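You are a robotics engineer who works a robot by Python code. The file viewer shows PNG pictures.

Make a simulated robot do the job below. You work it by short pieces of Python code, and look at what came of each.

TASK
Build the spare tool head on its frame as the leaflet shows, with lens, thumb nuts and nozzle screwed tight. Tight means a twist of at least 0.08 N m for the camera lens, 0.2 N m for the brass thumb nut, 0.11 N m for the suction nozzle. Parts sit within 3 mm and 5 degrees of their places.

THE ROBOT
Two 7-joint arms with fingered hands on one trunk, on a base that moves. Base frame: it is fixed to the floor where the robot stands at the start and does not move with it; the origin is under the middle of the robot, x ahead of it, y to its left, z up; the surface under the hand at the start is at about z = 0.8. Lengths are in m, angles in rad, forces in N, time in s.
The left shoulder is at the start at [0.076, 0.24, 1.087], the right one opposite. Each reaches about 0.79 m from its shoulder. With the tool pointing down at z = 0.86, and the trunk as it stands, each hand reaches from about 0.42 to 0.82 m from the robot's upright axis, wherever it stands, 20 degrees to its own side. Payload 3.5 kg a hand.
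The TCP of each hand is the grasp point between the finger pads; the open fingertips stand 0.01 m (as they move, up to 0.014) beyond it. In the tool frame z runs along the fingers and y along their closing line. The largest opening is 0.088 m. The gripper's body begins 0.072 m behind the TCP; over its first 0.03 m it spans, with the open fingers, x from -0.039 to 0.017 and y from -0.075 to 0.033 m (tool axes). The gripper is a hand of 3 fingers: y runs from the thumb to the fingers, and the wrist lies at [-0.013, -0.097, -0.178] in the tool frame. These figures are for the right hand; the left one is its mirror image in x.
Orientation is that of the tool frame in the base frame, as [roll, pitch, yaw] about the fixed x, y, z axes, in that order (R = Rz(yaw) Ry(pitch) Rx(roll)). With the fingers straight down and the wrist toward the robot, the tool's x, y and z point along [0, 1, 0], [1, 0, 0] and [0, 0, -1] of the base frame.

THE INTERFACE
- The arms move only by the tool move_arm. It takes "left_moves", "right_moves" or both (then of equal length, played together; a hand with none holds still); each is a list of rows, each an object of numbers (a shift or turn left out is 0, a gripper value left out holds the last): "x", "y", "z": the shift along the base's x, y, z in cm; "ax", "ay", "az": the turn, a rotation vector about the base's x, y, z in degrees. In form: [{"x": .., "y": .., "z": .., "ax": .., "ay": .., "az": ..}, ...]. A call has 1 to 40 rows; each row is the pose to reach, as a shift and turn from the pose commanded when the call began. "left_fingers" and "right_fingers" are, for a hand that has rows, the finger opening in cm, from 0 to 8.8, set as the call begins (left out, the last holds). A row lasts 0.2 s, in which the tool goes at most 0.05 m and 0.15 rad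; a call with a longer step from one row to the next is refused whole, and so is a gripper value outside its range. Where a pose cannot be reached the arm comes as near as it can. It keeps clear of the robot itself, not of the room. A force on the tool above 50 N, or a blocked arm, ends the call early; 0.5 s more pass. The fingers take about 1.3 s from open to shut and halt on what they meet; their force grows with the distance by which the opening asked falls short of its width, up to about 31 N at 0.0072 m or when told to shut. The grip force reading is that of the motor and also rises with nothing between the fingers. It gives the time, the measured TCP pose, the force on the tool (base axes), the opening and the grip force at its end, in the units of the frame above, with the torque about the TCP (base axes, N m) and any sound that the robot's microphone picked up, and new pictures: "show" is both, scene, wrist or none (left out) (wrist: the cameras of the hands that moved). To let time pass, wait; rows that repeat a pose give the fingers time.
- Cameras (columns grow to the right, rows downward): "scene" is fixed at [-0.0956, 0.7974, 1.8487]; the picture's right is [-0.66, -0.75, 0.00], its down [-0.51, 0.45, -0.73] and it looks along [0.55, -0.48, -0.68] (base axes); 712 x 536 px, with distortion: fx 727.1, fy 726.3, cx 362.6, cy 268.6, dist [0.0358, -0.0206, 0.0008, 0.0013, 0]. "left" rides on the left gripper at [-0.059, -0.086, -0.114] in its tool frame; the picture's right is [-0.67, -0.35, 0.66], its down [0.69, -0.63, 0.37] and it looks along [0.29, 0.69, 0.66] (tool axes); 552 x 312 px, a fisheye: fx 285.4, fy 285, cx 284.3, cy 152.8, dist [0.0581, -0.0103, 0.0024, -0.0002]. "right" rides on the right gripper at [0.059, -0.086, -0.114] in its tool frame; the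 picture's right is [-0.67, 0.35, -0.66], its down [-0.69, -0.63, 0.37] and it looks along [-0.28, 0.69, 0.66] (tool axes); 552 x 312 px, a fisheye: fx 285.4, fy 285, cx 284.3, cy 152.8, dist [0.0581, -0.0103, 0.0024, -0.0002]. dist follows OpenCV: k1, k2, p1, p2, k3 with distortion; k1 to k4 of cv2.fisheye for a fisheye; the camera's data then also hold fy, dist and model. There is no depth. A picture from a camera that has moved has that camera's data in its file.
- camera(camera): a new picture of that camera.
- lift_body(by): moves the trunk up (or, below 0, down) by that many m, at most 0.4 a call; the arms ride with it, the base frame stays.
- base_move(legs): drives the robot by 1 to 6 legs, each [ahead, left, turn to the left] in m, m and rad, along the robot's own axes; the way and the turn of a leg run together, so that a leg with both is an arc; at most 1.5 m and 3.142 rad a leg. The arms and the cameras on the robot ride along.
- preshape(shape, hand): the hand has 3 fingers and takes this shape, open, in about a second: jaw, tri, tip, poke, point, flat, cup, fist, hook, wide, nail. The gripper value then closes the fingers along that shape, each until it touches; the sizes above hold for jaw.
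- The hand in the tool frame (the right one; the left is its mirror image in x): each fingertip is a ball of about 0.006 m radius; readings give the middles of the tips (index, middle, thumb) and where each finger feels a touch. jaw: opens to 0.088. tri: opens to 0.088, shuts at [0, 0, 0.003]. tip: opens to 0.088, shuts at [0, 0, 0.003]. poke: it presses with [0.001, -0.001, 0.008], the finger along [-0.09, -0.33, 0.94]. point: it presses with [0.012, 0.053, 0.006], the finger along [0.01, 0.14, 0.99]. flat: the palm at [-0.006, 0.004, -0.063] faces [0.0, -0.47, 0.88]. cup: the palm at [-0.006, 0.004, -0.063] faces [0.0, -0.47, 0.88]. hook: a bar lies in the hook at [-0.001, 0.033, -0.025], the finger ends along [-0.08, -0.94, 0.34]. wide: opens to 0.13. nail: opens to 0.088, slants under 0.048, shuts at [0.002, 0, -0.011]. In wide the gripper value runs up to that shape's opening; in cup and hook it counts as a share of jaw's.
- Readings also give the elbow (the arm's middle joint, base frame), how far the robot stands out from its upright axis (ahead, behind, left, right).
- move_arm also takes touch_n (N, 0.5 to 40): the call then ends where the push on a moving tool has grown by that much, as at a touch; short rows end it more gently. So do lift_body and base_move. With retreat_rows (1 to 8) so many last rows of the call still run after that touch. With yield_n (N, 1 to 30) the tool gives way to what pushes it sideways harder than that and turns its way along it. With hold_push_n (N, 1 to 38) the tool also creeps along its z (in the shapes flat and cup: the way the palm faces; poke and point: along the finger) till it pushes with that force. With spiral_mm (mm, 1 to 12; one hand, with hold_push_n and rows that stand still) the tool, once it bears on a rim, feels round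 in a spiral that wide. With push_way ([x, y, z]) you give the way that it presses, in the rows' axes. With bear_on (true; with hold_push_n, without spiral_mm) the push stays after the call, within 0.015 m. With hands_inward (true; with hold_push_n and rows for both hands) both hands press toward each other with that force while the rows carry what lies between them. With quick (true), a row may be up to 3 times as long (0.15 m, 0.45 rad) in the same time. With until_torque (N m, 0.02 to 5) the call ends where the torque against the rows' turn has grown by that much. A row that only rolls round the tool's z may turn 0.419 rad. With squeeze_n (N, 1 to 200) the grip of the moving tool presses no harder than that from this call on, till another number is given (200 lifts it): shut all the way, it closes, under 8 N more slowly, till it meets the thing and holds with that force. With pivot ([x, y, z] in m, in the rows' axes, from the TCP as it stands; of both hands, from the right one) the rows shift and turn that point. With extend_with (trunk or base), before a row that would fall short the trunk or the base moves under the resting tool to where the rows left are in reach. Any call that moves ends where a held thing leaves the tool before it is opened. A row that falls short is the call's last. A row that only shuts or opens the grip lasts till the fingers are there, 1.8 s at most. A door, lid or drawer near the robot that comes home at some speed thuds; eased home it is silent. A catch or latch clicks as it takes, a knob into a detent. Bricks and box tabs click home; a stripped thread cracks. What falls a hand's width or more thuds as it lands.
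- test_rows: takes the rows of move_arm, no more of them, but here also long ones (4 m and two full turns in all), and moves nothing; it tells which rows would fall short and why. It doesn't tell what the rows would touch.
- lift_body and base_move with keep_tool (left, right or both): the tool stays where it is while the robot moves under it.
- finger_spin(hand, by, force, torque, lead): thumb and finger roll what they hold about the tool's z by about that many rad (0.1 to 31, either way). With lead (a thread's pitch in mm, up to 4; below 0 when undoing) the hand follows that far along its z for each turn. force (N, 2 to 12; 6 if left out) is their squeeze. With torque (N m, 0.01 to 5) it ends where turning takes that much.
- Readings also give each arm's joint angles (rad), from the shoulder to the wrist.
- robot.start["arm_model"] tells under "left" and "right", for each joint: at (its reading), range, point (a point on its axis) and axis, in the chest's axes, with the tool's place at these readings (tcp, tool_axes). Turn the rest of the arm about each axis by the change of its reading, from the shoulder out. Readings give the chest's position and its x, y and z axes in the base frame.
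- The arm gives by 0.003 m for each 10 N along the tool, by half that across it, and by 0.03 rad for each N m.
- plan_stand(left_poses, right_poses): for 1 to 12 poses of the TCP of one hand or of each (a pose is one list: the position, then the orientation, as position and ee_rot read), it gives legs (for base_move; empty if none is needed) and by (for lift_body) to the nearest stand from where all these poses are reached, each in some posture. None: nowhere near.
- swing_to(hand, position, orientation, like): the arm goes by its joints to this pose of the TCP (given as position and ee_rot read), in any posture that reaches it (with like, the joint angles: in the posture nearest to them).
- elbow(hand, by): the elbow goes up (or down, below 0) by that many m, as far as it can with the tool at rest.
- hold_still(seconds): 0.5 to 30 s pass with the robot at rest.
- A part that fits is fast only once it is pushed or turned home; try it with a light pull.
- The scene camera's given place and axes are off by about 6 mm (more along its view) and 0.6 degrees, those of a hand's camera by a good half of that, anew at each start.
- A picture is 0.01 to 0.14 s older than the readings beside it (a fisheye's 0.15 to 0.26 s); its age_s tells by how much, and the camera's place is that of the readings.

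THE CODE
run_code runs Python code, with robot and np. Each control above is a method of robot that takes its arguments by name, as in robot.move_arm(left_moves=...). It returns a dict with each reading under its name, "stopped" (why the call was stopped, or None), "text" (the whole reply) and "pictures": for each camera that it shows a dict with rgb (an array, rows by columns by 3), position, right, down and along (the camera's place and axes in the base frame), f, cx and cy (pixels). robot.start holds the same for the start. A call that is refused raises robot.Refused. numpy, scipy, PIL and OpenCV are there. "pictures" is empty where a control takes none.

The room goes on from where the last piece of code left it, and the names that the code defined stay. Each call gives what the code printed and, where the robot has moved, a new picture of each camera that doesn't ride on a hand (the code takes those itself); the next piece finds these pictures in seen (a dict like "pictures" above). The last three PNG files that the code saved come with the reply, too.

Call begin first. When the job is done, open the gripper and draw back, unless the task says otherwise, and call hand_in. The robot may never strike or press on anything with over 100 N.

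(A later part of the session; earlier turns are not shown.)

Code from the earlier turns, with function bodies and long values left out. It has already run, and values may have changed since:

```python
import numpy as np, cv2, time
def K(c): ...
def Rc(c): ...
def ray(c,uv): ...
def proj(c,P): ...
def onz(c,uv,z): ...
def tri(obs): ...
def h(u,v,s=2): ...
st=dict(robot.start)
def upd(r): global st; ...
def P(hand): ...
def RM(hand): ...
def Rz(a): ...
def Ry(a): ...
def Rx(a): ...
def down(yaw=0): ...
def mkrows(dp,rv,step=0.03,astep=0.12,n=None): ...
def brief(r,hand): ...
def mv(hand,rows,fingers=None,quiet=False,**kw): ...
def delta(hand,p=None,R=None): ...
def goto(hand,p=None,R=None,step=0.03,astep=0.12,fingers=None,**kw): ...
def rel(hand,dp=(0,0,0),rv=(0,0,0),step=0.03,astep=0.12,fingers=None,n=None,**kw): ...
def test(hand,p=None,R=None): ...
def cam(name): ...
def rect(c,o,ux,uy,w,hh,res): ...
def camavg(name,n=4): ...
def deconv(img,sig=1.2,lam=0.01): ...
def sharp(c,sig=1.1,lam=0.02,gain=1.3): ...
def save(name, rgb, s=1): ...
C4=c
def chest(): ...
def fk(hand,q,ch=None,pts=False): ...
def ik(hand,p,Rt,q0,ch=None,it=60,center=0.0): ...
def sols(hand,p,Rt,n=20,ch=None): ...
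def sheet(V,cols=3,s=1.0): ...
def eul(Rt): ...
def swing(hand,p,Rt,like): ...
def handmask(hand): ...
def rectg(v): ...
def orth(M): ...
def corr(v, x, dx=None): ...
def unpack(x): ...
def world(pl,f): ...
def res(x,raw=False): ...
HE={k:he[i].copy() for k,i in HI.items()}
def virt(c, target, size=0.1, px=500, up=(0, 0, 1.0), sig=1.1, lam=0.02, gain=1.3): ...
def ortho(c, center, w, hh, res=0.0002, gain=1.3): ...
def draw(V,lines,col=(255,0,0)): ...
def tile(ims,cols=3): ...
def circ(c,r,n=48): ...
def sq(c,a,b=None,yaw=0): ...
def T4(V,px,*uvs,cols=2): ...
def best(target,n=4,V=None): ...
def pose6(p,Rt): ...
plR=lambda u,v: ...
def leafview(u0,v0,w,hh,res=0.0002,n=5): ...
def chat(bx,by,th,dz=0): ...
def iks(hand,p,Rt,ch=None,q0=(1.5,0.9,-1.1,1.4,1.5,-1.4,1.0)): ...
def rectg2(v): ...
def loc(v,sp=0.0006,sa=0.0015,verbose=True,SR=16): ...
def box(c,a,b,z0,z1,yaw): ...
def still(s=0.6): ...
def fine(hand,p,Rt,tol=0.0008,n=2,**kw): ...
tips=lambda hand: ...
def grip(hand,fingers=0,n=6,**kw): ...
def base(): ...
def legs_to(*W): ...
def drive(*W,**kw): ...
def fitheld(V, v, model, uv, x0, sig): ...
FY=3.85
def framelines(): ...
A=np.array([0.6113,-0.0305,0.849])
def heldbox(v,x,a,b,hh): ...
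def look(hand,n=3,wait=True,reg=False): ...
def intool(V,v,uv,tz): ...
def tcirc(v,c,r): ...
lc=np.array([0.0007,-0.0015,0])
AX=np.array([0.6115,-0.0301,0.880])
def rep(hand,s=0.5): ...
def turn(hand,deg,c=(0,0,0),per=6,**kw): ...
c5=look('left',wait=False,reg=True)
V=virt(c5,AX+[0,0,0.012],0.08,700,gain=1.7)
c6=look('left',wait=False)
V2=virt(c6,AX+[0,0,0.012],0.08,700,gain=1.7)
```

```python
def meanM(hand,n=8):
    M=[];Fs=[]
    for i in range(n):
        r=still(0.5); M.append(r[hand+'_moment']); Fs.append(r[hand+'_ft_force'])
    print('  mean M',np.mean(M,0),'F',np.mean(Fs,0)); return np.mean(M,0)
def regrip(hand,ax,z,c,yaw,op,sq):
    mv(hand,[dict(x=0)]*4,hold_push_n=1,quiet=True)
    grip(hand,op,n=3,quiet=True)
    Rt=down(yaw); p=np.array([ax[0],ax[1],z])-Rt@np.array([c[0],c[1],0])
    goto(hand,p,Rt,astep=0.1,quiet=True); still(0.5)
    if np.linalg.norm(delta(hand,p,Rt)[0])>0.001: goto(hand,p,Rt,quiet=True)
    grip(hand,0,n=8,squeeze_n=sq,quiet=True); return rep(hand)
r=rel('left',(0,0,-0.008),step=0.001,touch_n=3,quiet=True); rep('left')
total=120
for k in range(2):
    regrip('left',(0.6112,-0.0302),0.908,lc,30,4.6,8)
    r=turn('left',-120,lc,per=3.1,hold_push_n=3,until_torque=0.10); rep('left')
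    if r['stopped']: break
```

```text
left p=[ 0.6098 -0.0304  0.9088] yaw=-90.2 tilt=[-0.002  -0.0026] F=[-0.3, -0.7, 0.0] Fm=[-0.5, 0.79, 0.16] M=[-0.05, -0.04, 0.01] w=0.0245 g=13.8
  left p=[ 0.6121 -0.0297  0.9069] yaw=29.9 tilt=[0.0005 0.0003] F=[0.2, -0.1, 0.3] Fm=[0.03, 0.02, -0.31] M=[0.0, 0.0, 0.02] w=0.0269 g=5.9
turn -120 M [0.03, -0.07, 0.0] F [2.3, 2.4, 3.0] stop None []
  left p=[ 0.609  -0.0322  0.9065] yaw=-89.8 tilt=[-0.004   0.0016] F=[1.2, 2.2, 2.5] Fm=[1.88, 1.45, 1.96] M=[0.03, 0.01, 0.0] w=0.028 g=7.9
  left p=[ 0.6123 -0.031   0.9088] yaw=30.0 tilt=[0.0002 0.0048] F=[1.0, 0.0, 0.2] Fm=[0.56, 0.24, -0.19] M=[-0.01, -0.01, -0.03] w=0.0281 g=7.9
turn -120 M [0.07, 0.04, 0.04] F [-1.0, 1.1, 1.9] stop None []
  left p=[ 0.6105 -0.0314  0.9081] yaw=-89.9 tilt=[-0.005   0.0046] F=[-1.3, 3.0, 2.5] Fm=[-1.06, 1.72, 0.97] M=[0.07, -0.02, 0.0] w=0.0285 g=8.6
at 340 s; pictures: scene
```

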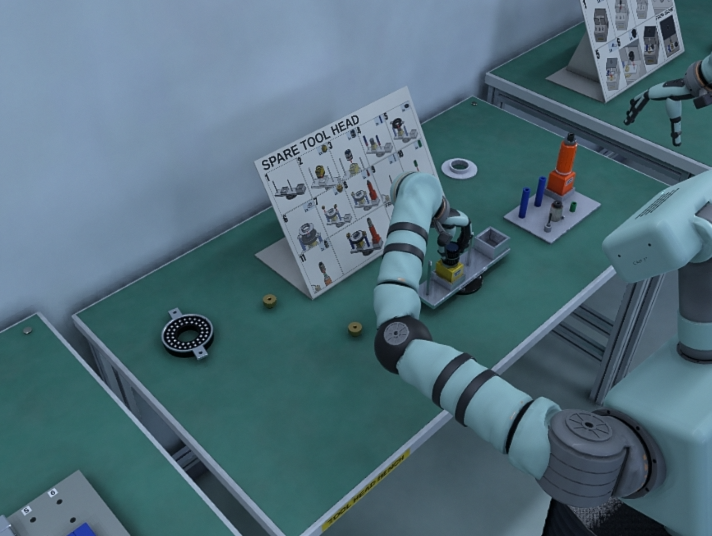

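```python
total=360
for k in range(6):
    regrip('left',(0.6115,-0.0298),0.907,lc,30,4.6,8)
    r=turn('left',-120,lc,per=3.1,hold_push_n=3,until_torque=0.10); rep('left')
    if r['stopped']: break
    total+=120
print(total)
c6=look('left',wait=False)
V2=virt(c6,AX+[0,0,0.012],0.08,700,gain=1.7)
save('f.png',tile([V,V2],2))
```

```text
left p=[ 0.613  -0.029   0.9077] yaw=29.9 tilt=[-0.0011  0.0051] F=[-0.3, 0.7, -0.1] Fm=[-0.5, -0.68, -0.05] M=[0.01, -0.01, 0.01] w=0.0287 g=6.5
turn -120 M [0.05, 0.0, 0.02] F [-0.7, 0.1, 2.1] stop None []
  left p=[ 0.6103 -0.0292  0.9059] yaw=-89.9 tilt=[-0.001  -0.0036] F=[-0.5, 0.9, 1.7] Fm=[-0.7, 1.14, 2.35] M=[0.01, -0.01, 0.05] w=0.0278 g=8.0
  left p=[ 0.613  -0.0279  0.9071] yaw=30.3 tilt=[0.0017 0.0022] F=[0.1, 0.6, -0.4] Fm=[0.16, 0.17, 0.33] M=[0.0, -0.02, 0.01] w=0.027 g=8.0
turn -120 M [0.02, 0.01, -0.02] F [1.2, -0.8, 3.1] stop None []
  left p=[ 0.6114 -0.0294  0.9063] yaw=-89.9 tilt=[-0.004  -0.0046] F=[1.6, -0.5, 2.9] Fm=[1.95, -0.97, 2.99] M=[-0.01, 0.01, 0.03] w=0.0274 g=8.5
  left p=[ 0.6134 -0.0291  0.9067] yaw=29.8 tilt=[-0.0035  0.0072] F=[-0.1, 0.3, 1.3] Fm=[-0.05, -0.36, -0.24] M=[0.03, 0.02, -0.02] w=0.0258 g=8.1
turn -120 M [-0.02, 0.03, -0.01] F [1.2, -0.2, 2.8] stop None []
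  left p=[ 0.6118 -0.0304  0.9056] yaw=-90.2 tilt=[0.005  0.0026] F=[1.4, -0.7, 2.1] Fm=[1.14, -0.35, 2.59] M=[-0.03, 0.01, 0.01] w=0.0265 g=8.2
  left p=[ 0.614  -0.0307  0.906 ] yaw=29.9 tilt=[ 0.0015 -0.0014] F=[0.4, -0.7, 0.5] Fm=[0.15, -0.66, -0.33] M=[-0.01, 0.03, 0.01] w=0.028 g=5.7
turn -120 M [0.03, -0.02, 0.03] F [-2.5, 2.9, 4.0] stop None []
  left p=[ 0.6101 -0.0313  0.9055] yaw=-90.2 tilt=[-0.005  -0.0006] F=[-1.6, 1.1, 3.8] Fm=[-1.69, 1.8, 3.91] M=[0.06, -0.01, 0.06] w=0.0261 g=7.6
  left p=[ 0.6112 -0.0306  0.9055] yaw=30.0 tilt=[-0.0024  0.0009] F=[0.8, -0.3, -0.1] Fm=[0.53, -0.12, 0.11] M=[0.01, -0.01, 0.0] w=0.0271 g=5.8
turn -120 M [0.07, 0.0, 0.01] F [-1.0, 2.3, 2.4] stop None []
  left p=[ 0.6091 -0.0314  0.9031] yaw=-89.9 tilt=[-0.007   0.0056] F=[-0.1, 2.1, 1.8] Fm=[-0.13, 1.68, 2.05] M=[0.05, 0.0, 0.02] w=0.0263 g=8.2
  left p=[ 0.612  -0.0282  0.9063] yaw=30.2 tilt=[-0.0046  0.0008] F=[-0.6, 0.8, 0.5] Fm=[0.15, 0.33, 0.22] M=[0.0, -0.02, 0.0] w=0.0268 g=7.9
turn -120 M [0.03, -0.05, 0.03] F [1.9, 0.5, 1.9] stop None []
  left p=[ 0.6098 -0.0297  0.9061] yaw=-89.8 tilt=[-0.004   0.0016] F=[1.9, -0.5, 2.2] Fm=[1.9, 0.1, 2.31] M=[-0.01, -0.05, 0.01] w=0.027 g=8.2
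1080
at 460 s; pictures: scene, f.png
```

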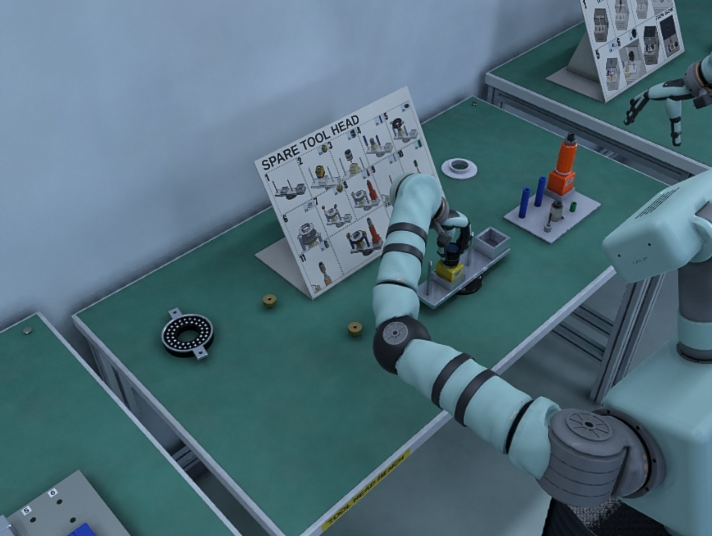

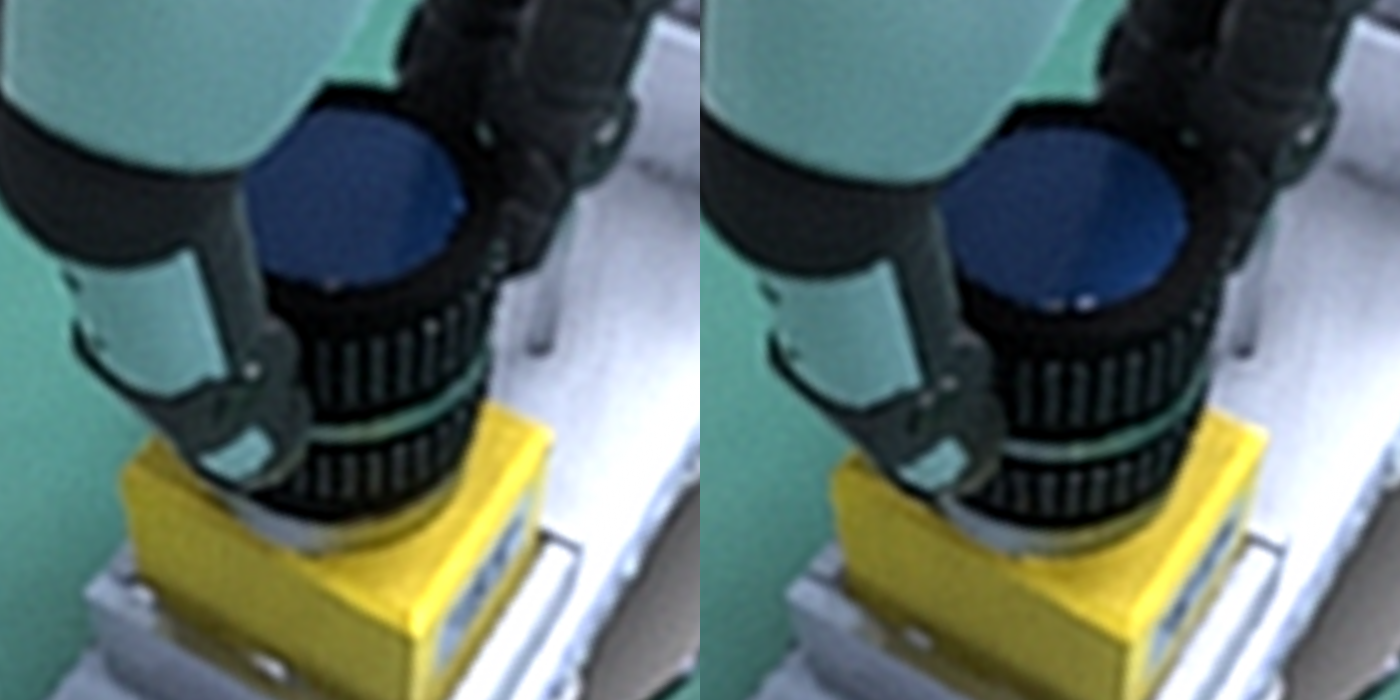

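```python
for k in range(9):
    regrip('left',(0.6115,-0.0298),0.9055,lc,30,4.6,8)
    r=turn('left',-120,lc,per=3.1,hold_push_n=3,until_torque=0.10); rep('left')
    if r['stopped']: break
    total+=120
print(total); meanM('left',6)
c6=look('left',wait=False)
V2=virt(c6,AX+[0,0,0.012],0.08,700,gain=1.7)
save('f.png',tile([V,V2],2))
```

```text
left p=[ 0.6131 -0.028   0.9059] yaw=30.1 tilt=[-0.0004 -0.0025] F=[0.8, -0.3, 0.5] Fm=[0.71, 0.19, 0.53] M=[-0.01, -0.03, -0.01] w=0.0242 g=5.7
turn -120 M [-0.01, 0.01, 0.04] F [2.7, -1.1, 3.4] stop None []
  left p=[ 0.6112 -0.0302  0.9052] yaw=-89.9 tilt=[-0.001   0.0076] F=[1.5, -2.6, 4.3] Fm=[2.2, -1.66, 3.58] M=[0.03, -0.03, 0.04] w=0.0262 g=8.3
  left p=[ 0.6128 -0.0274  0.9049] yaw=29.8 tilt=[0.0016 0.0044] F=[0.8, 0.9, 0.6] Fm=[0.32, 0.15, -0.15] M=[-0.02, -0.02, 0.02] w=0.0279 g=5.1
turn -120 M [0.0, -0.04, 0.04] F [0.5, -1.0, 2.7] stop None []
  left p=[ 0.6103 -0.0302  0.9042] yaw=-89.9 tilt=[-0.004  -0.0066] F=[0.5, -1.7, 2.6] Fm=[1.83, -1.34, 1.34] M=[-0.05, 0.01, -0.01] w=0.0278 g=7.8
  left p=[ 0.6128 -0.0294  0.904 ] yaw=29.9 tilt=[ 0.0019 -0.0001] F=[-0.1, 0.5, 0.8] Fm=[1.05, 0.69, 0.65] M=[0.05, -0.05, -0.03] w=0.0282 g=7.0
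turn -120 M [0.08, 0.01, 0.07] F [1.4, 1.6, 1.6] stop None []
  left p=[ 0.6093 -0.0309  0.9026] yaw=-90.0 tilt=[-0.001   0.0026] F=[-0.4, 1.4, 1.5] Fm=[0.5, 2.12, 1.55] M=[0.05, 0.02, 0.05] w=0.028 g=8.2
  left p=[ 0.6126 -0.0296  0.9051] yaw=30.1 tilt=[ 0.001  -0.0029] F=[-0.7, -0.2, -0.1] Fm=[0.05, 0.11, 0.06] M=[-0.03, 0.02, 0.04] w=0.0275 g=7.9
turn -120 M [0.03, 0.03, 0.08] F [0.2, -1.9, 2.1] stop stopped in row 7 (left hand): the torque grew by the amount asked; the commanded pose is now the measured one ['stopped in row 7 (left hand): the torque grew by the amount asked; the commanded pose is now the measured one']
  left p=[ 0.6134 -0.0308  0.9054] yaw=10.6 tilt=[ 0.0049 -0.0011] F=[0.3, -1.4, 2.1] Fm=[0.11, -2.05, 2.23] M=[-0.03, 0.01, 0.09] w=0.0287 g=7.9
1440
  mean M [0.01   0.0117 0.1083] F [ 0.45   -1.75    2.0667]
at 538 s; pictures: scene, f.png
```

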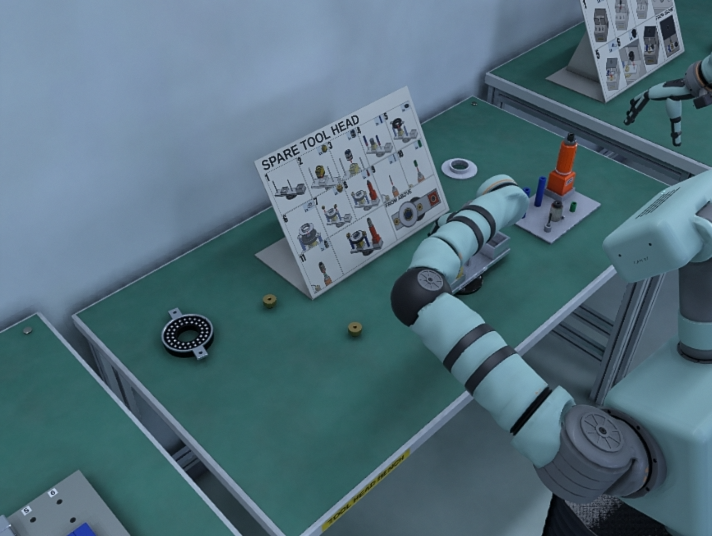

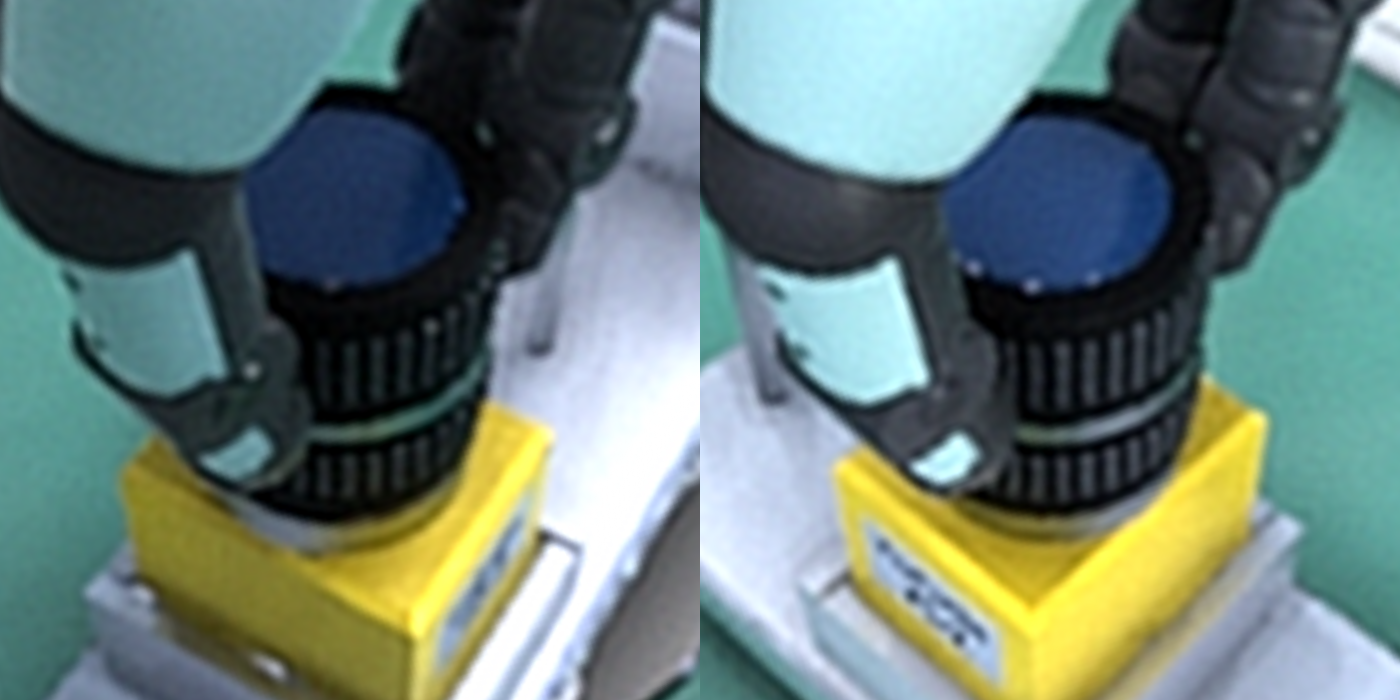

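```python
grip('left',0,n=4,squeeze_n=12,quiet=True); m=meanM('left',8)
for i in range(6):
    if m[2]>0.13: break
    turn('left',-2,lc,per=1); m=meanM('left',10)
rep('left')
```

```text
mean M [0.005  0.0187 0.1363] F [-0.45   -1.9375  2.6125]
  left p=[ 0.6132 -0.0308  0.9056] yaw=10.6 tilt=[ 0.0049 -0.0011] F=[0.1, -1.4, 3.2] Fm=[-0.17, -1.55, 2.47] M=[0.0, 0.02, 0.11] w=0.0264 g=11.7
at 544 s; pictures: scene
```

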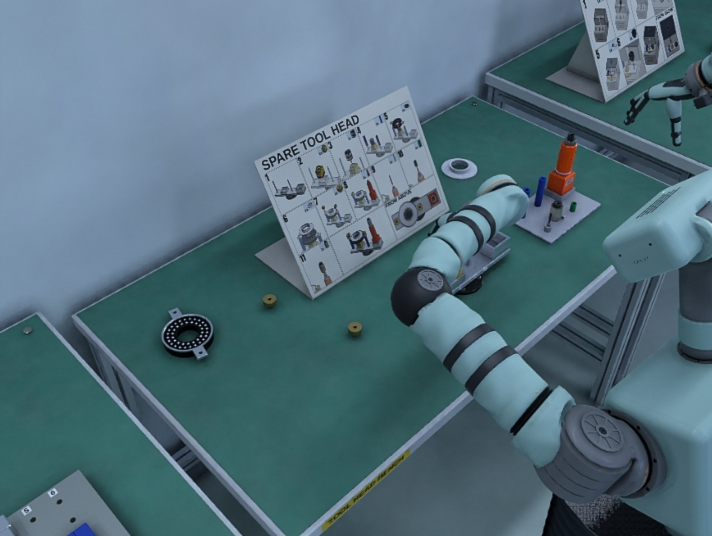

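```python
grip('left',5.0,n=6,quiet=True); meanM('left',10)
rel('left',(0,0,0.05),step=0.012)
d1=look('left',reg=True)
goto('left',(0.58,0.02,0.97),down(-40))
d2=look('left',reg=True)
ims=[draw(virt(v,A+[0,0,0.03],0.10,600),framelines()[:1]+box(A,0.042,0.034,0.8314,0.875,FY)[1:2]) for v in (d1,d2)]
save('f.png',tile(ims,2))
goto('left',(0.55,0.28,1.0),down(-10))
```

```text
mean M [0.006 0.004 0.001] F [ 0.03 -0.24 -0.07]
[552.5] left p=[ 0.6147 -0.0288  0.9536] yaw=10.5 zax=[ 0.0031 -0.0025 -1.    ] F=[-0.7, 0.2, -0.7] M=[0.01, -0.01, 0.0] w=0.05 g=0.1 stop=None
   > left joints allow a turn about the tool's z of: [2.269, -0.873]
loc n 52 d mm/mrad [-0.2 -0.7 -0.1 -0.1  0.1 -1. ] rms 0.11399999999999999
[555.2] left p=[0.5789 0.0179 0.9711] yaw=-39.9 zax=[-0.0021 -0.0034 -1.    ] F=[0.6, -0.6, 0.0] M=[-0.04, 0.03, 0.03] w=0.05 g=0.2 stop=None
   > left joints allow a turn about the tool's z of: [1.571, -1.92]
loc n 30 d mm/mrad [-0.1 -0.3 -0.7  0.1  1.4 -0.5] rms 0.066
[558.2] left p=[0.5494 0.2799 1.0021] yaw=-10.5 zax=[ 0.     -0.0031 -1.    ] F=[0.4, 0.5, 0.0] M=[-0.02, 0.03, 0.0] w=0.05 g=0.0 stop=None
   > left joints allow a turn about the tool's z of: [1.222, -1.92]
at 558 s; pictures: scene, f.png
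```

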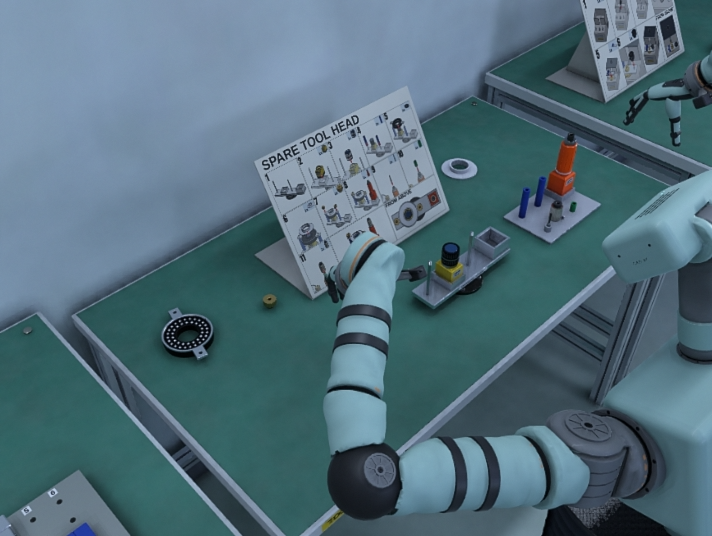

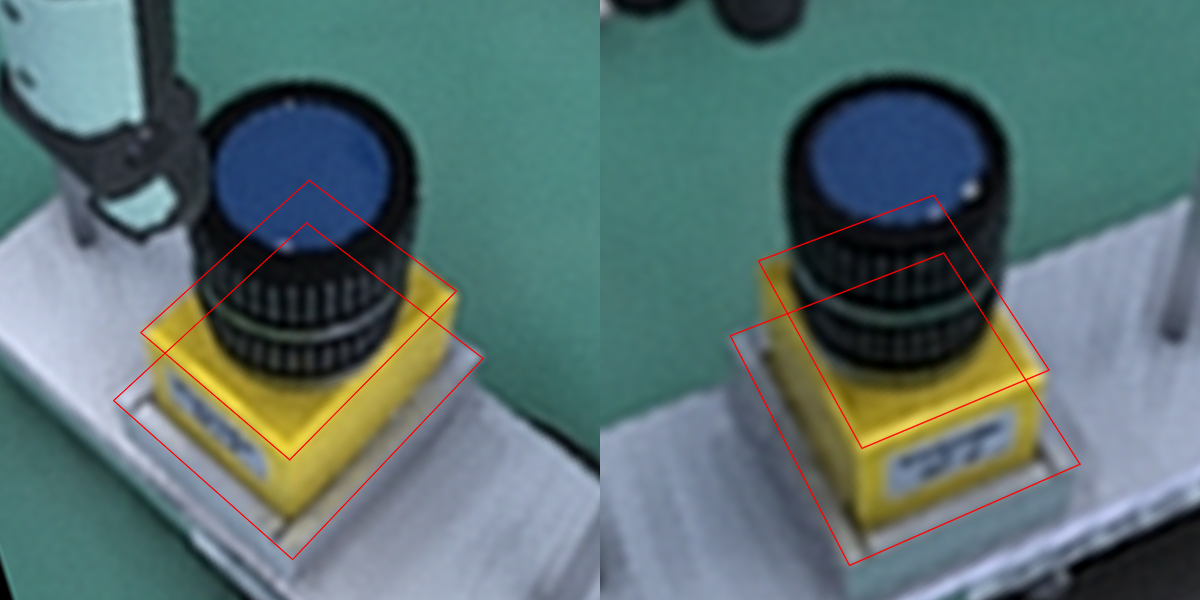

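```python
swing('right',[0.55,-0.36,1.10],down(0),[1.9,1.5,-1.1,1.8,2.0,-1.7,1.2])
TV=[]
for p,Rt in [((0.56,-0.44,1.0),down(0)),((0.50,-0.47,0.95),down(-10)),((0.53,-0.33,0.94),down(-45)),((0.60,-0.27,0.95),down(-75)),((0.60,-0.25,0.97),down(-20))]:
    goto('right',p,Rt,step=0.025); print(st['right_joint angles'],st['right_elbow'])
    TV.append(look('right',4,reg=True))
save('f.png',tile([sharp(v) for v in TV],2),1.6)
```

```text
[559.5] right p=[ 0.5486 -0.3606  1.1003] yaw=-0.2 zax=[-0.0006  0.004  -1.    ] F=[-0.1, 0.0, 0.1] M=[0.0, 0.0, -0.03] w=0.0877 g=0.0 stop=None
[2.117, 1.672, -1.114, 1.684, 2.244, -1.874, 1.145] [0.2375, -0.4956, 1.1262]
[561.3] right p=[ 0.5598 -0.4419  0.9996] yaw=0.4 zax=[ 0.0056 -0.001  -1.    ] F=[-0.4, 1.1, 0.6] M=[0.0, 0.02, -0.02] w=0.0877 g=0.0 stop=None
   > right joints allow a turn about the tool's z of: [1.571, -1.047]
[1.805, 1.868, -1.168, 1.724, 2.087, -1.403, 0.749] [0.1881, -0.5191, 1.1035]
loc: too few 0
[563.2] right p=[ 0.5015 -0.4668  0.9476] yaw=-10.0 zax=[-0.0044 -0.0043 -1.    ] F=[-0.2, 1.0, -0.6] M=[0.03, -0.03, 0.02] w=0.0877 g=0.1 stop=None
   > right joints allow a turn about the tool's z of: [1.222, -1.047]
[1.689, 2.1, -1.239, 1.979, 1.941, -1.213, 0.901] [0.1218, -0.5203, 1.1116]
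loc: too few 0
[565.4] right p=[ 0.5301 -0.3293  0.9419] yaw=-45.0 zax=[-0.0047  0.0047 -1.    ] F=[-0.3, 0.7, 0.0] M=[0.01, 0.02, -0.01] w=0.0877 g=0.0 stop=None
   > right joints allow a turn about the tool's z of: [0.349, -2.269]
[1.866, 1.588, -1.218, 2.128, 2.016, -2.145, 2.447] [0.2664, -0.494, 1.0993]
loc: too few 0
[567.6] right p=[ 0.5995 -0.2706  0.9513] yaw=-75.2 zax=[ 0.0021 -0.0042 -1.    ] F=[-0.5, 0.2, -1.4] M=[-0.01, 0.0, 0.0] w=0.0877 g=0.0 stop=None
   > right joints allow a turn about the tool's z of: [0.524, -2.967]
[2.297, 1.129, -1.745, 1.632, 2.354, -2.33, 3.023] [0.3599, -0.3884, 1.1485]
loc: too few 0
[570.3] right p=[ 0.5995 -0.2515  0.9691] yaw=-19.9 zax=[ 0.004  -0.0025 -1.    ] F=[-0.3, 0.6, 0.3] M=[0.02, 0.0, 0.01] w=0.0877 g=0.0 stop=None
   > right joints allow a turn about the tool's z of: [1.396, -2.094]
[2.025, 1.375, -1.3, 1.892, 1.869, -1.834, 1.901] [0.3197, -0.4508, 1.1102]
loc n 10 d mm/mrad [-0.1 -0.1 -0.  -0.2  0.1  0. ] rms 0.096
at 571 s; pictures: scene, f.png
```

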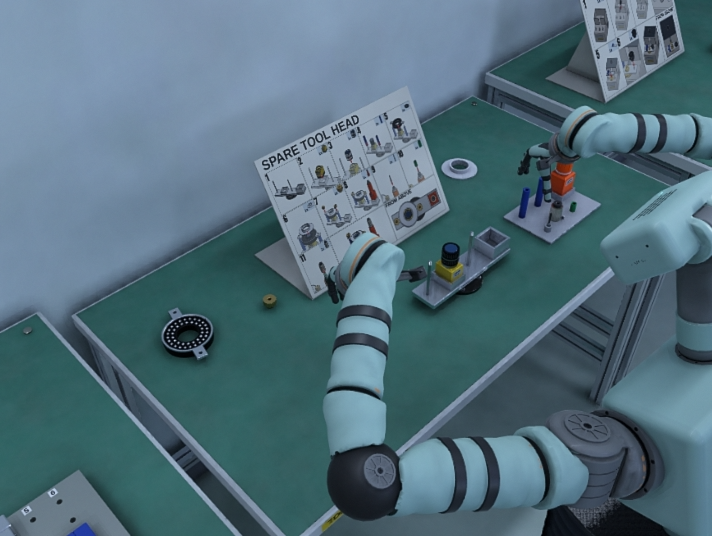

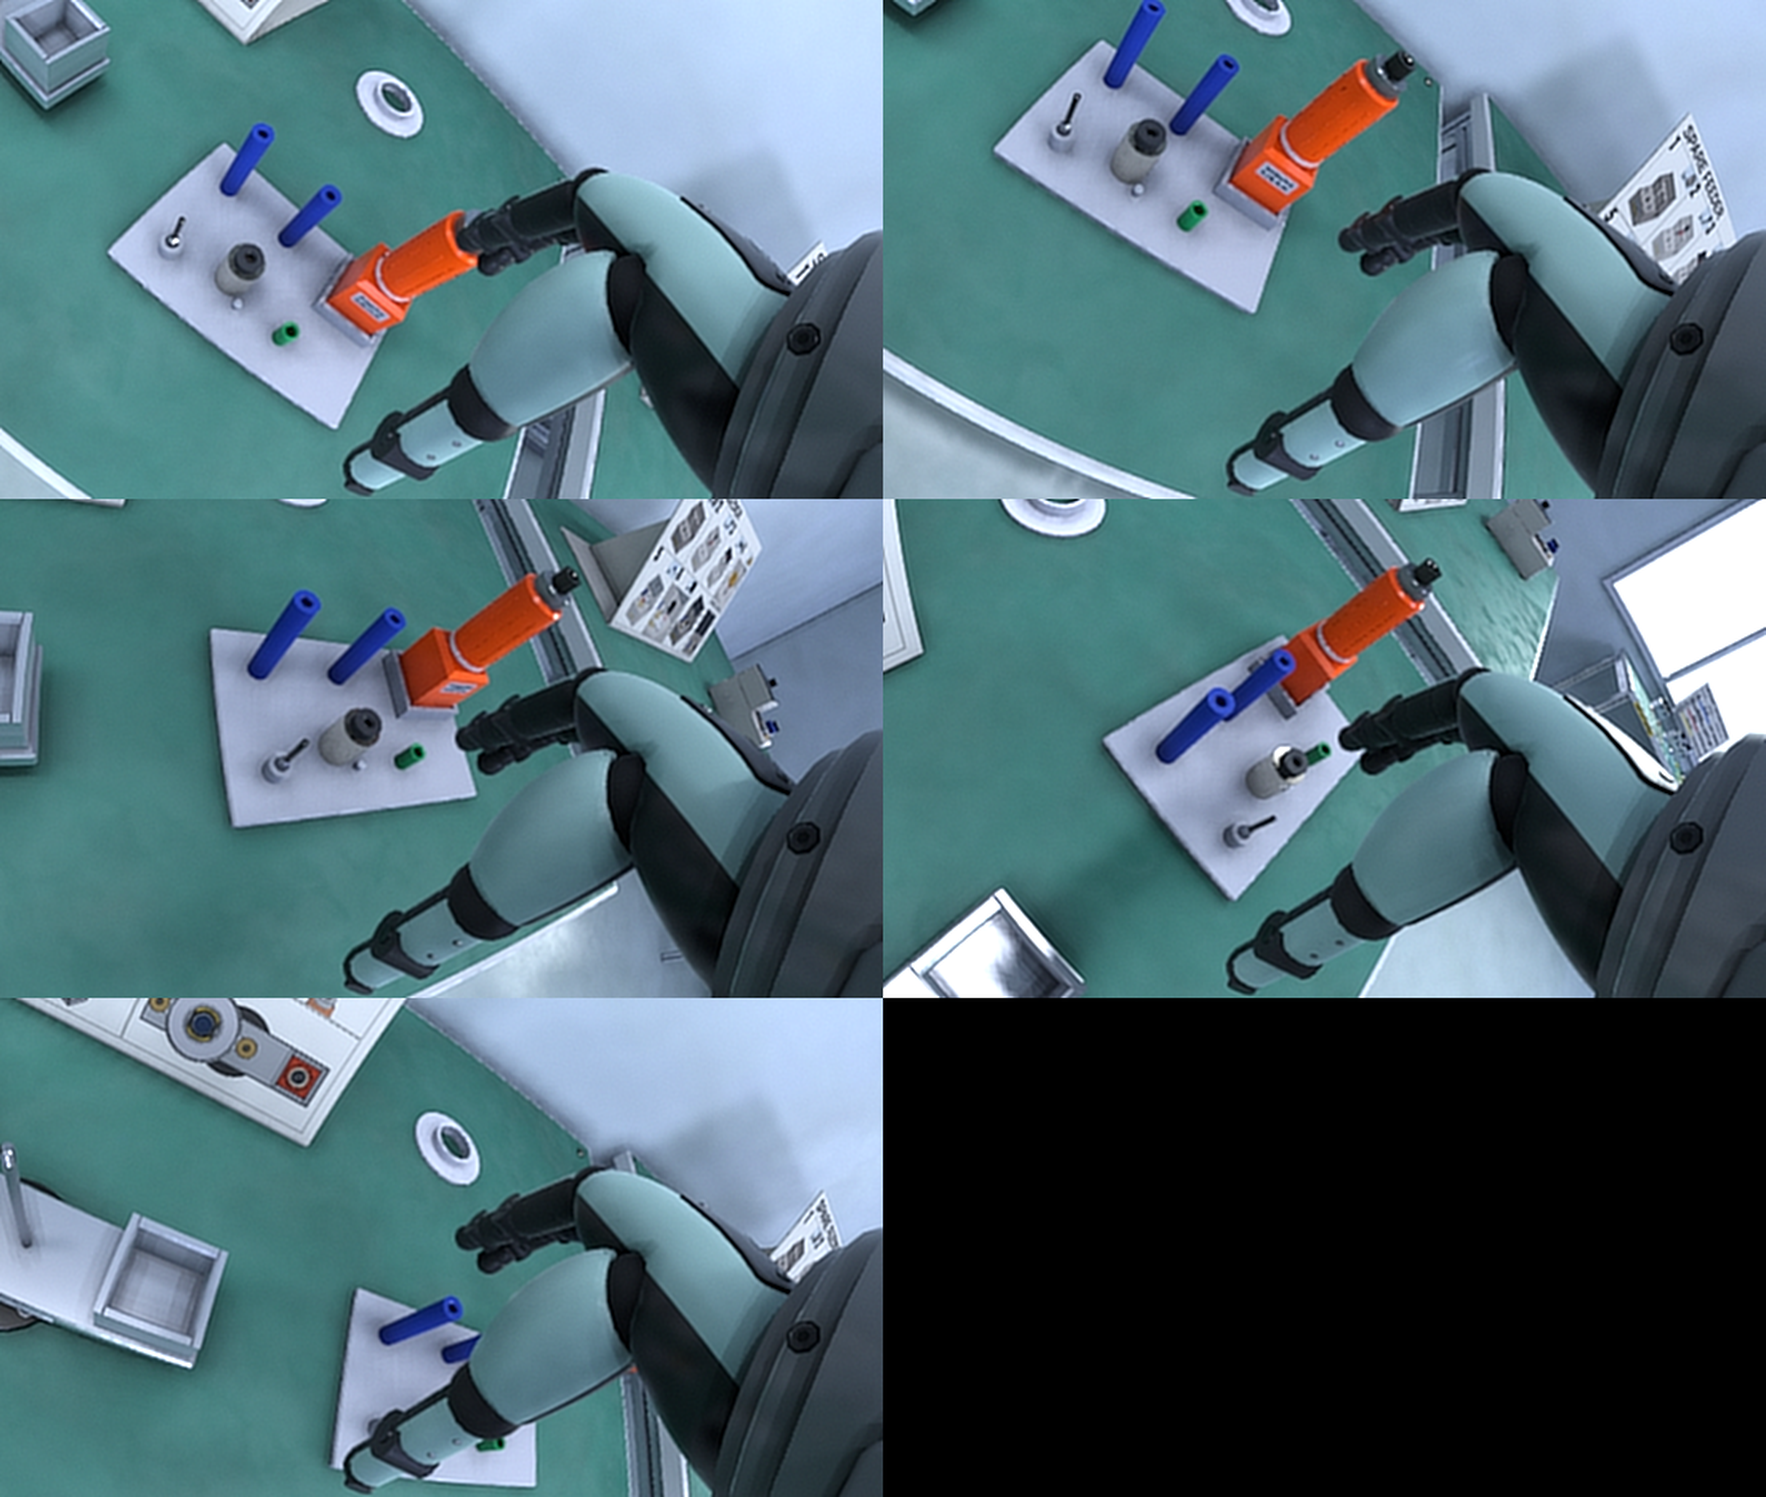

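```python
def TS(*uvs):
    o=[]
    for u,v in uvs:
        i=int(u//883.2)+2*int(v//499.2); o.append((TV[i],h(u%883.2,v%499.2,1.6)))
    x,e=tri(o); return x,np.round(np.array(e)*1000,1)
IT={}
for nme,uvs in dict(sp1=[(262,134),(1155,7),(306,601),(1218,701),(452,1308)],sp2=[(329,195),(1227,64),(393,617),(1283,661)],
  otop=[(1407,60),(571,575),(1430,567)],pin=[(182,218),(1077,95),(305,741),(1273,819)],noz=[(249,259),(1151,131),(367,720),(1297,762)],
  green=[(291,330),(1199,209),(417,751),(1324,749)],knob=[(237,303),(1138,189),(360,765)],
  trFL=[(107,252),(993,151),(232,827),(1229,899),(331,1467)],trBL=[(226,143),(1101,39),(210,629),(1102,745),(355,1289)],trFR=[(336,429),(1255,313),(476,797),(536,1485)]).items():
    IT[nme],e=TS(*uvs); print(nme,IT[nme],e)
ims=[virt(v,IT['pin']-[0,0,0.02],0.07,400) for v in TV[:4]]+[virt(v,IT['noz']-[0,0,0.02],0.07,400) for v in TV[:4]]+[virt(v,IT['green']-[0,0,0.01],0.05,400) for v in TV[:4]]+[virt(v,IT['otop']-[0,0,0.012],0.05,400) for v in TV[1:4]+[corr(C4,HE['right'])]]
save('f.png',tile(ims,4))
```

```text
sp1 [ 0.6677 -0.3264  0.8823] [0.7 0.9 0.9 0.5 1.1]
sp2 [ 0.6716 -0.3855  0.8825] [0.6 0.9 1.2 0.6]
otop [ 0.6711 -0.4593  0.9681] [0.3 0.4 0.7]
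pin [ 0.5977 -0.3307  0.8566] [0.6 0.8 0.4 0.3]
noz [ 0.6144 -0.3764  0.8514] [1.2 0.5 1.8 0.6]
green [ 0.6067 -0.4297  0.8288] [0.3 0.5 0.3 0.2]
knob [ 0.6014 -0.3908  0.8135] [0.4 0.3 0.1]
trFL [ 0.5662 -0.3036  0.8033] [0.7 0.6 0.2 1.8 1.3]
trBL [ 0.694  -0.2943  0.8061] [2.6 0.5 1.  2.4 1.4]
trFR [ 0.5787 -0.5027  0.8063] [0.6 0.2 1.1 0.5]
at 571 s; pictures: f.png
```

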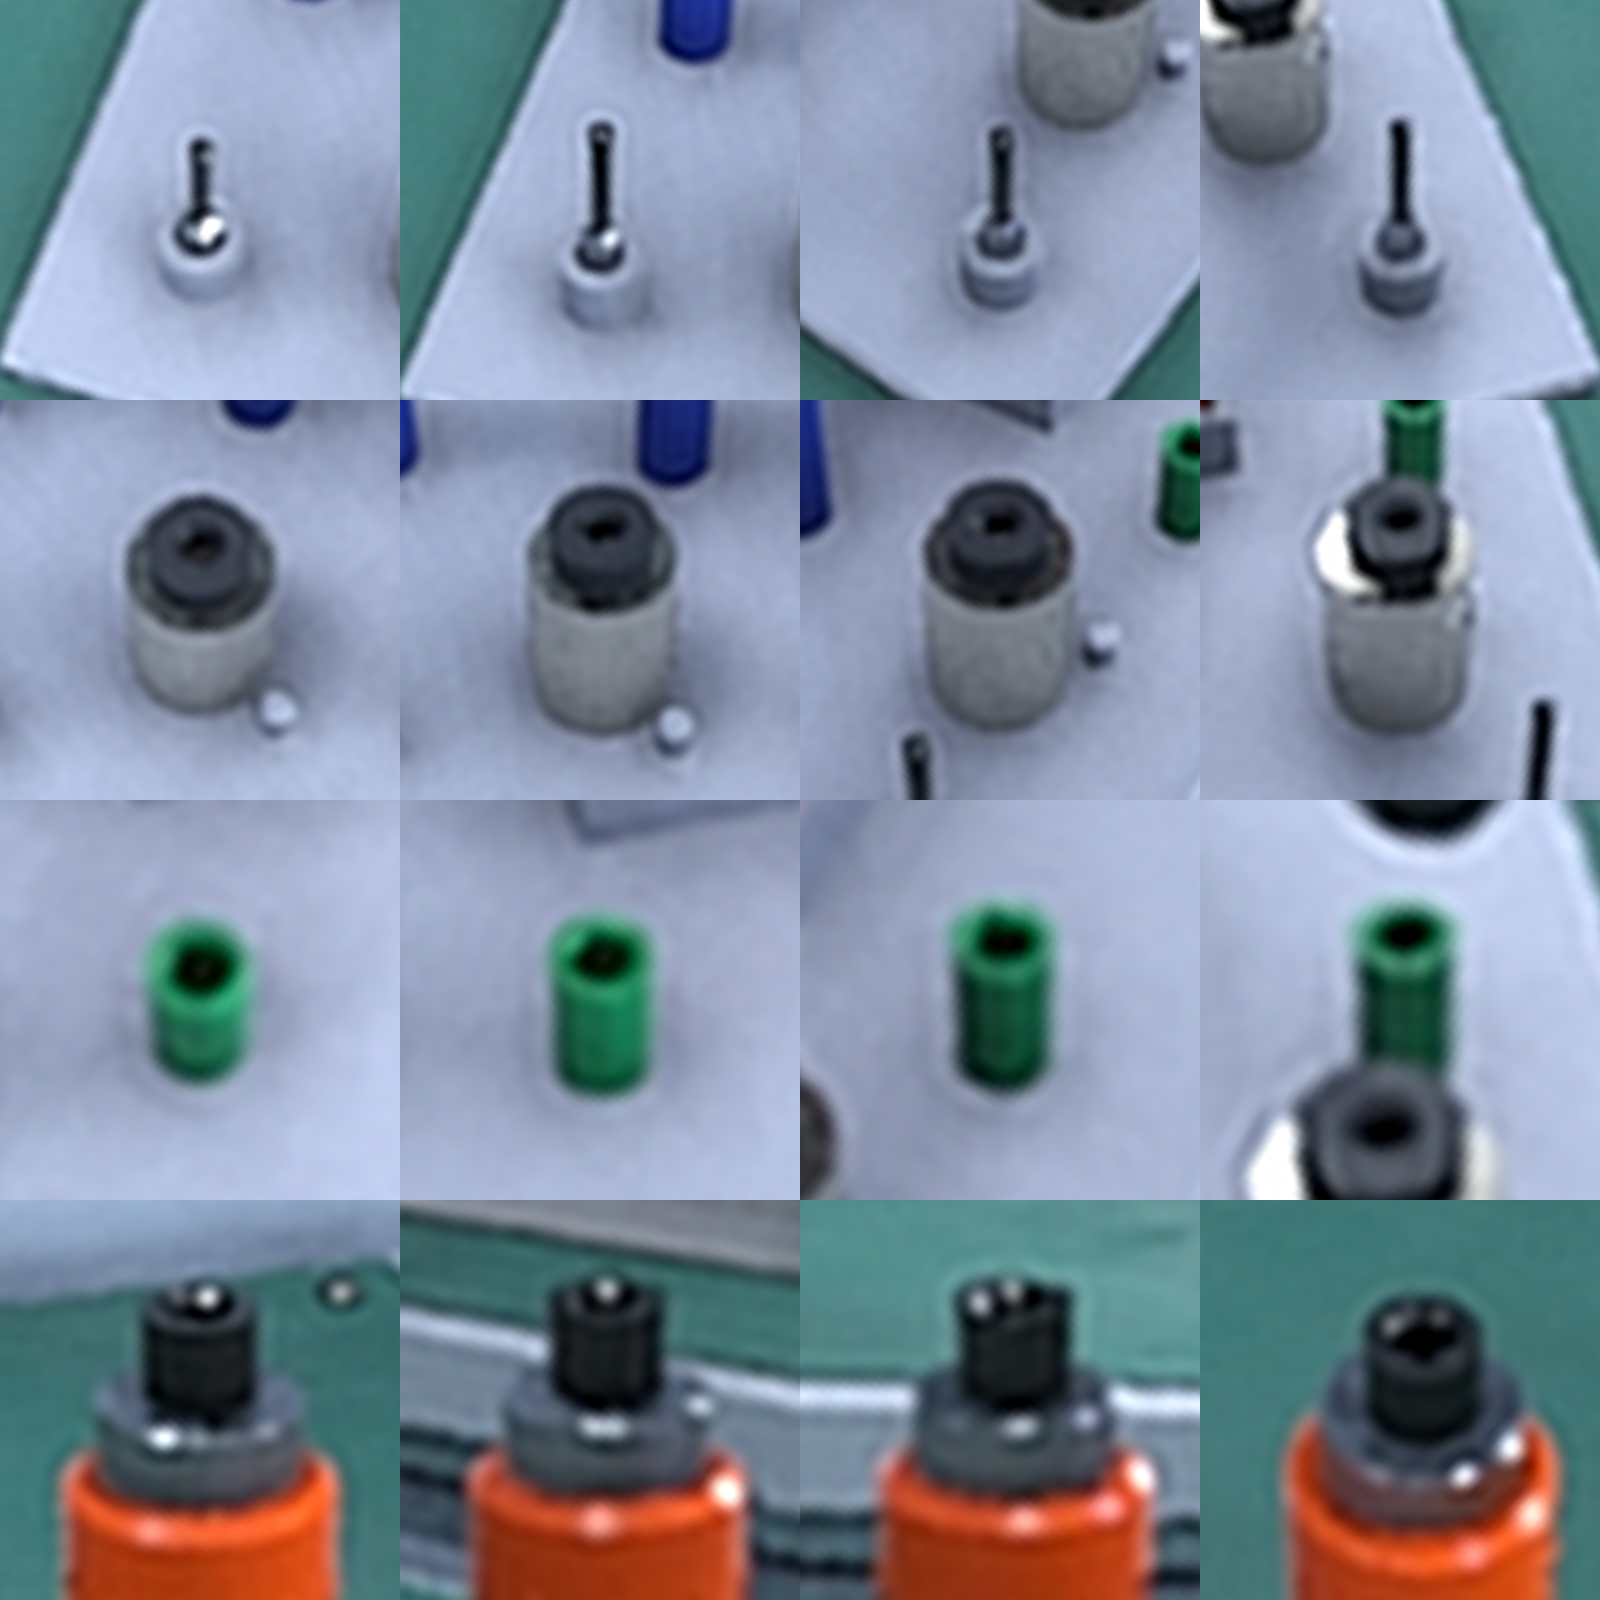

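```python
upd(robot.preshape(shape='tri',hand='right'))
sp=IT['sp1']
goto('right',(sp[0],sp[1],0.94),down(0),fingers=3.2,step=0.02)
fine('right',(sp[0],sp[1],0.905),down(0),step=0.01)
e1=look('right',wait=False,reg=True)
print(st['right_fingertips'])
V=virt(e1,sp-[0,0,0.01],0.10,700)
save('f.png',tile([V,draw(V,[circ(sp,0.007),circ(sp,0.003),circ((sp[0],sp[1],0.806),0.007)]+[[t] for t in tips('right')])],2))
```

```text
[573.6] right p=[ 0.6686 -0.325   0.9404] yaw=-0.2 zax=[-0.0036 -0.003  -1.    ] F=[-0.7, -0.3, 0.6] M=[0.0, 0.01, -0.01] w=0.032 g=0.1 stop=None
   > right joints allow a turn about the tool's z of: [1.92, -1.571]
[577.6] right p=[ 0.6662 -0.3261  0.906 ] yaw=-0.3 zax=[-0.0004  0.002  -1.    ] F=[-0.7, 0.0, -0.2] M=[-0.01, 0.04, -0.03] w=0.0324 g=0.0 stop=None
loc: too few 0
[[0.0064, 0.0226, 0.0033], [-0.007, 0.0219, 0.003], [-0.0007, -0.024, 0.0019]]
at 578 s; pictures: scene, f.png
```

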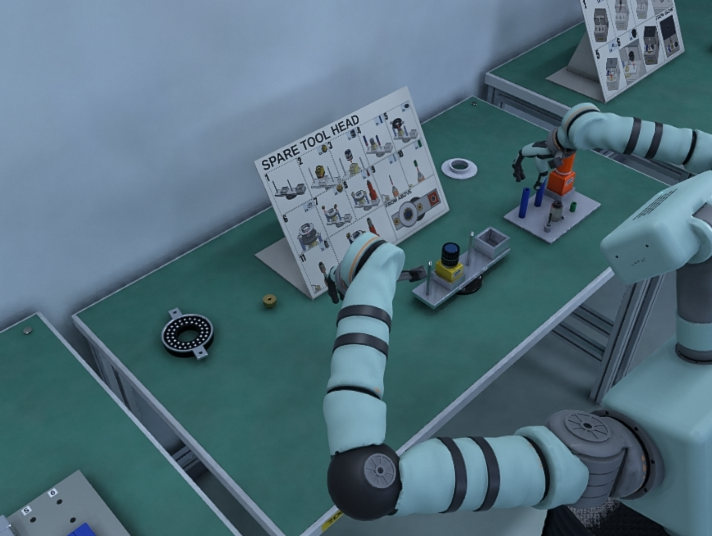

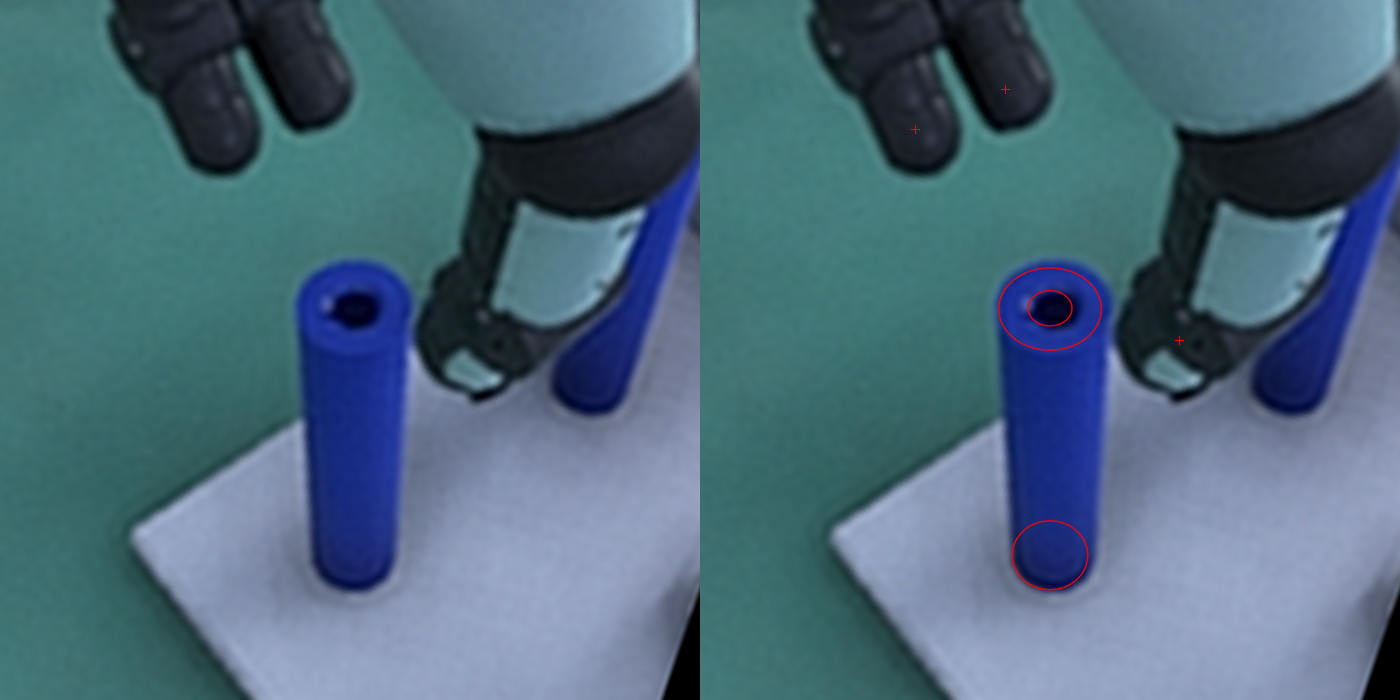

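```python
def pick(hand,xy,z,yaw,sq,c=(0,0),lift=0.08,ls=0.004):
    Rt=down(yaw); p=np.array([xy[0],xy[1],z])-Rt@np.array([c[0],c[1],0])
    r=goto(hand,p,Rt,step=0.006,touch_n=4,quiet=True)
    if r['stopped']: brief(r,hand); return None
    still(); 
    if np.linalg.norm(delta(hand,p,Rt)[0][:2])>0.001: goto(hand,p,Rt,quiet=True); still()
    grip(hand,0,n=8,squeeze_n=sq,quiet=True); r=rep(hand,0.8); print('  touch',r.get(hand+'_touch'))
    return P(hand)
g=pick('right',sp+[0.0003,-0.0005,0],0.872,0,10)
if g is not None:
    e2=look('right',wait=False)
    r=rel('right',(0,0,0.085),step=0.004,touch_n=5); rep('right')
    e3=look('right',wait=False)
    ims=[virt(v,v['tcp']-[0,0,0.03],0.10,700) for v in (e2,e3)]
    save('f.png',tile(ims,2))
```

```text
right p=[ 0.6682 -0.3271  0.8708] yaw=-0.3 tilt=[ 0.0036 -0.003 ] F=[0.5, -0.4, -0.4] Fm=[0.11, -0.07, -0.14] M=[0.04, -0.03, 0.02] w=0.0085 g=8.5
  touch [[0.0063, 0.0067, 0.0043], [-0.0034, 0.0068, 0.0027], [-0.0001, -0.0086, 0.0022]]
[589.1] right p=[ 0.6676 -0.3269  0.9578] yaw=-0.3 zax=[ 0.0036 -0.003  -1.    ] F=[-0.6, -0.9, -0.6] M=[-0.01, 0.02, 0.02] w=0.01 g=10.2 stop=None
   > right_touch: [[0.0051, 0.0059, 0.0028], [-0.0056, 0.0063, 0.0042], [0.0003, -0.0079, 0.0017]]
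   > right joints allow a turn about the tool's z of: [1.92, -1.396]
  right p=[ 0.6676 -0.3269  0.9575] yaw=-0.3 tilt=[ 0.0036 -0.003 ] F=[-0.1, 0.0, -0.3] Fm=[-0.05, 0.0, -0.5] M=[0.0, -0.01, -0.02] w=0.01 g=9.9
at 590 s; pictures: scene, f.png
```

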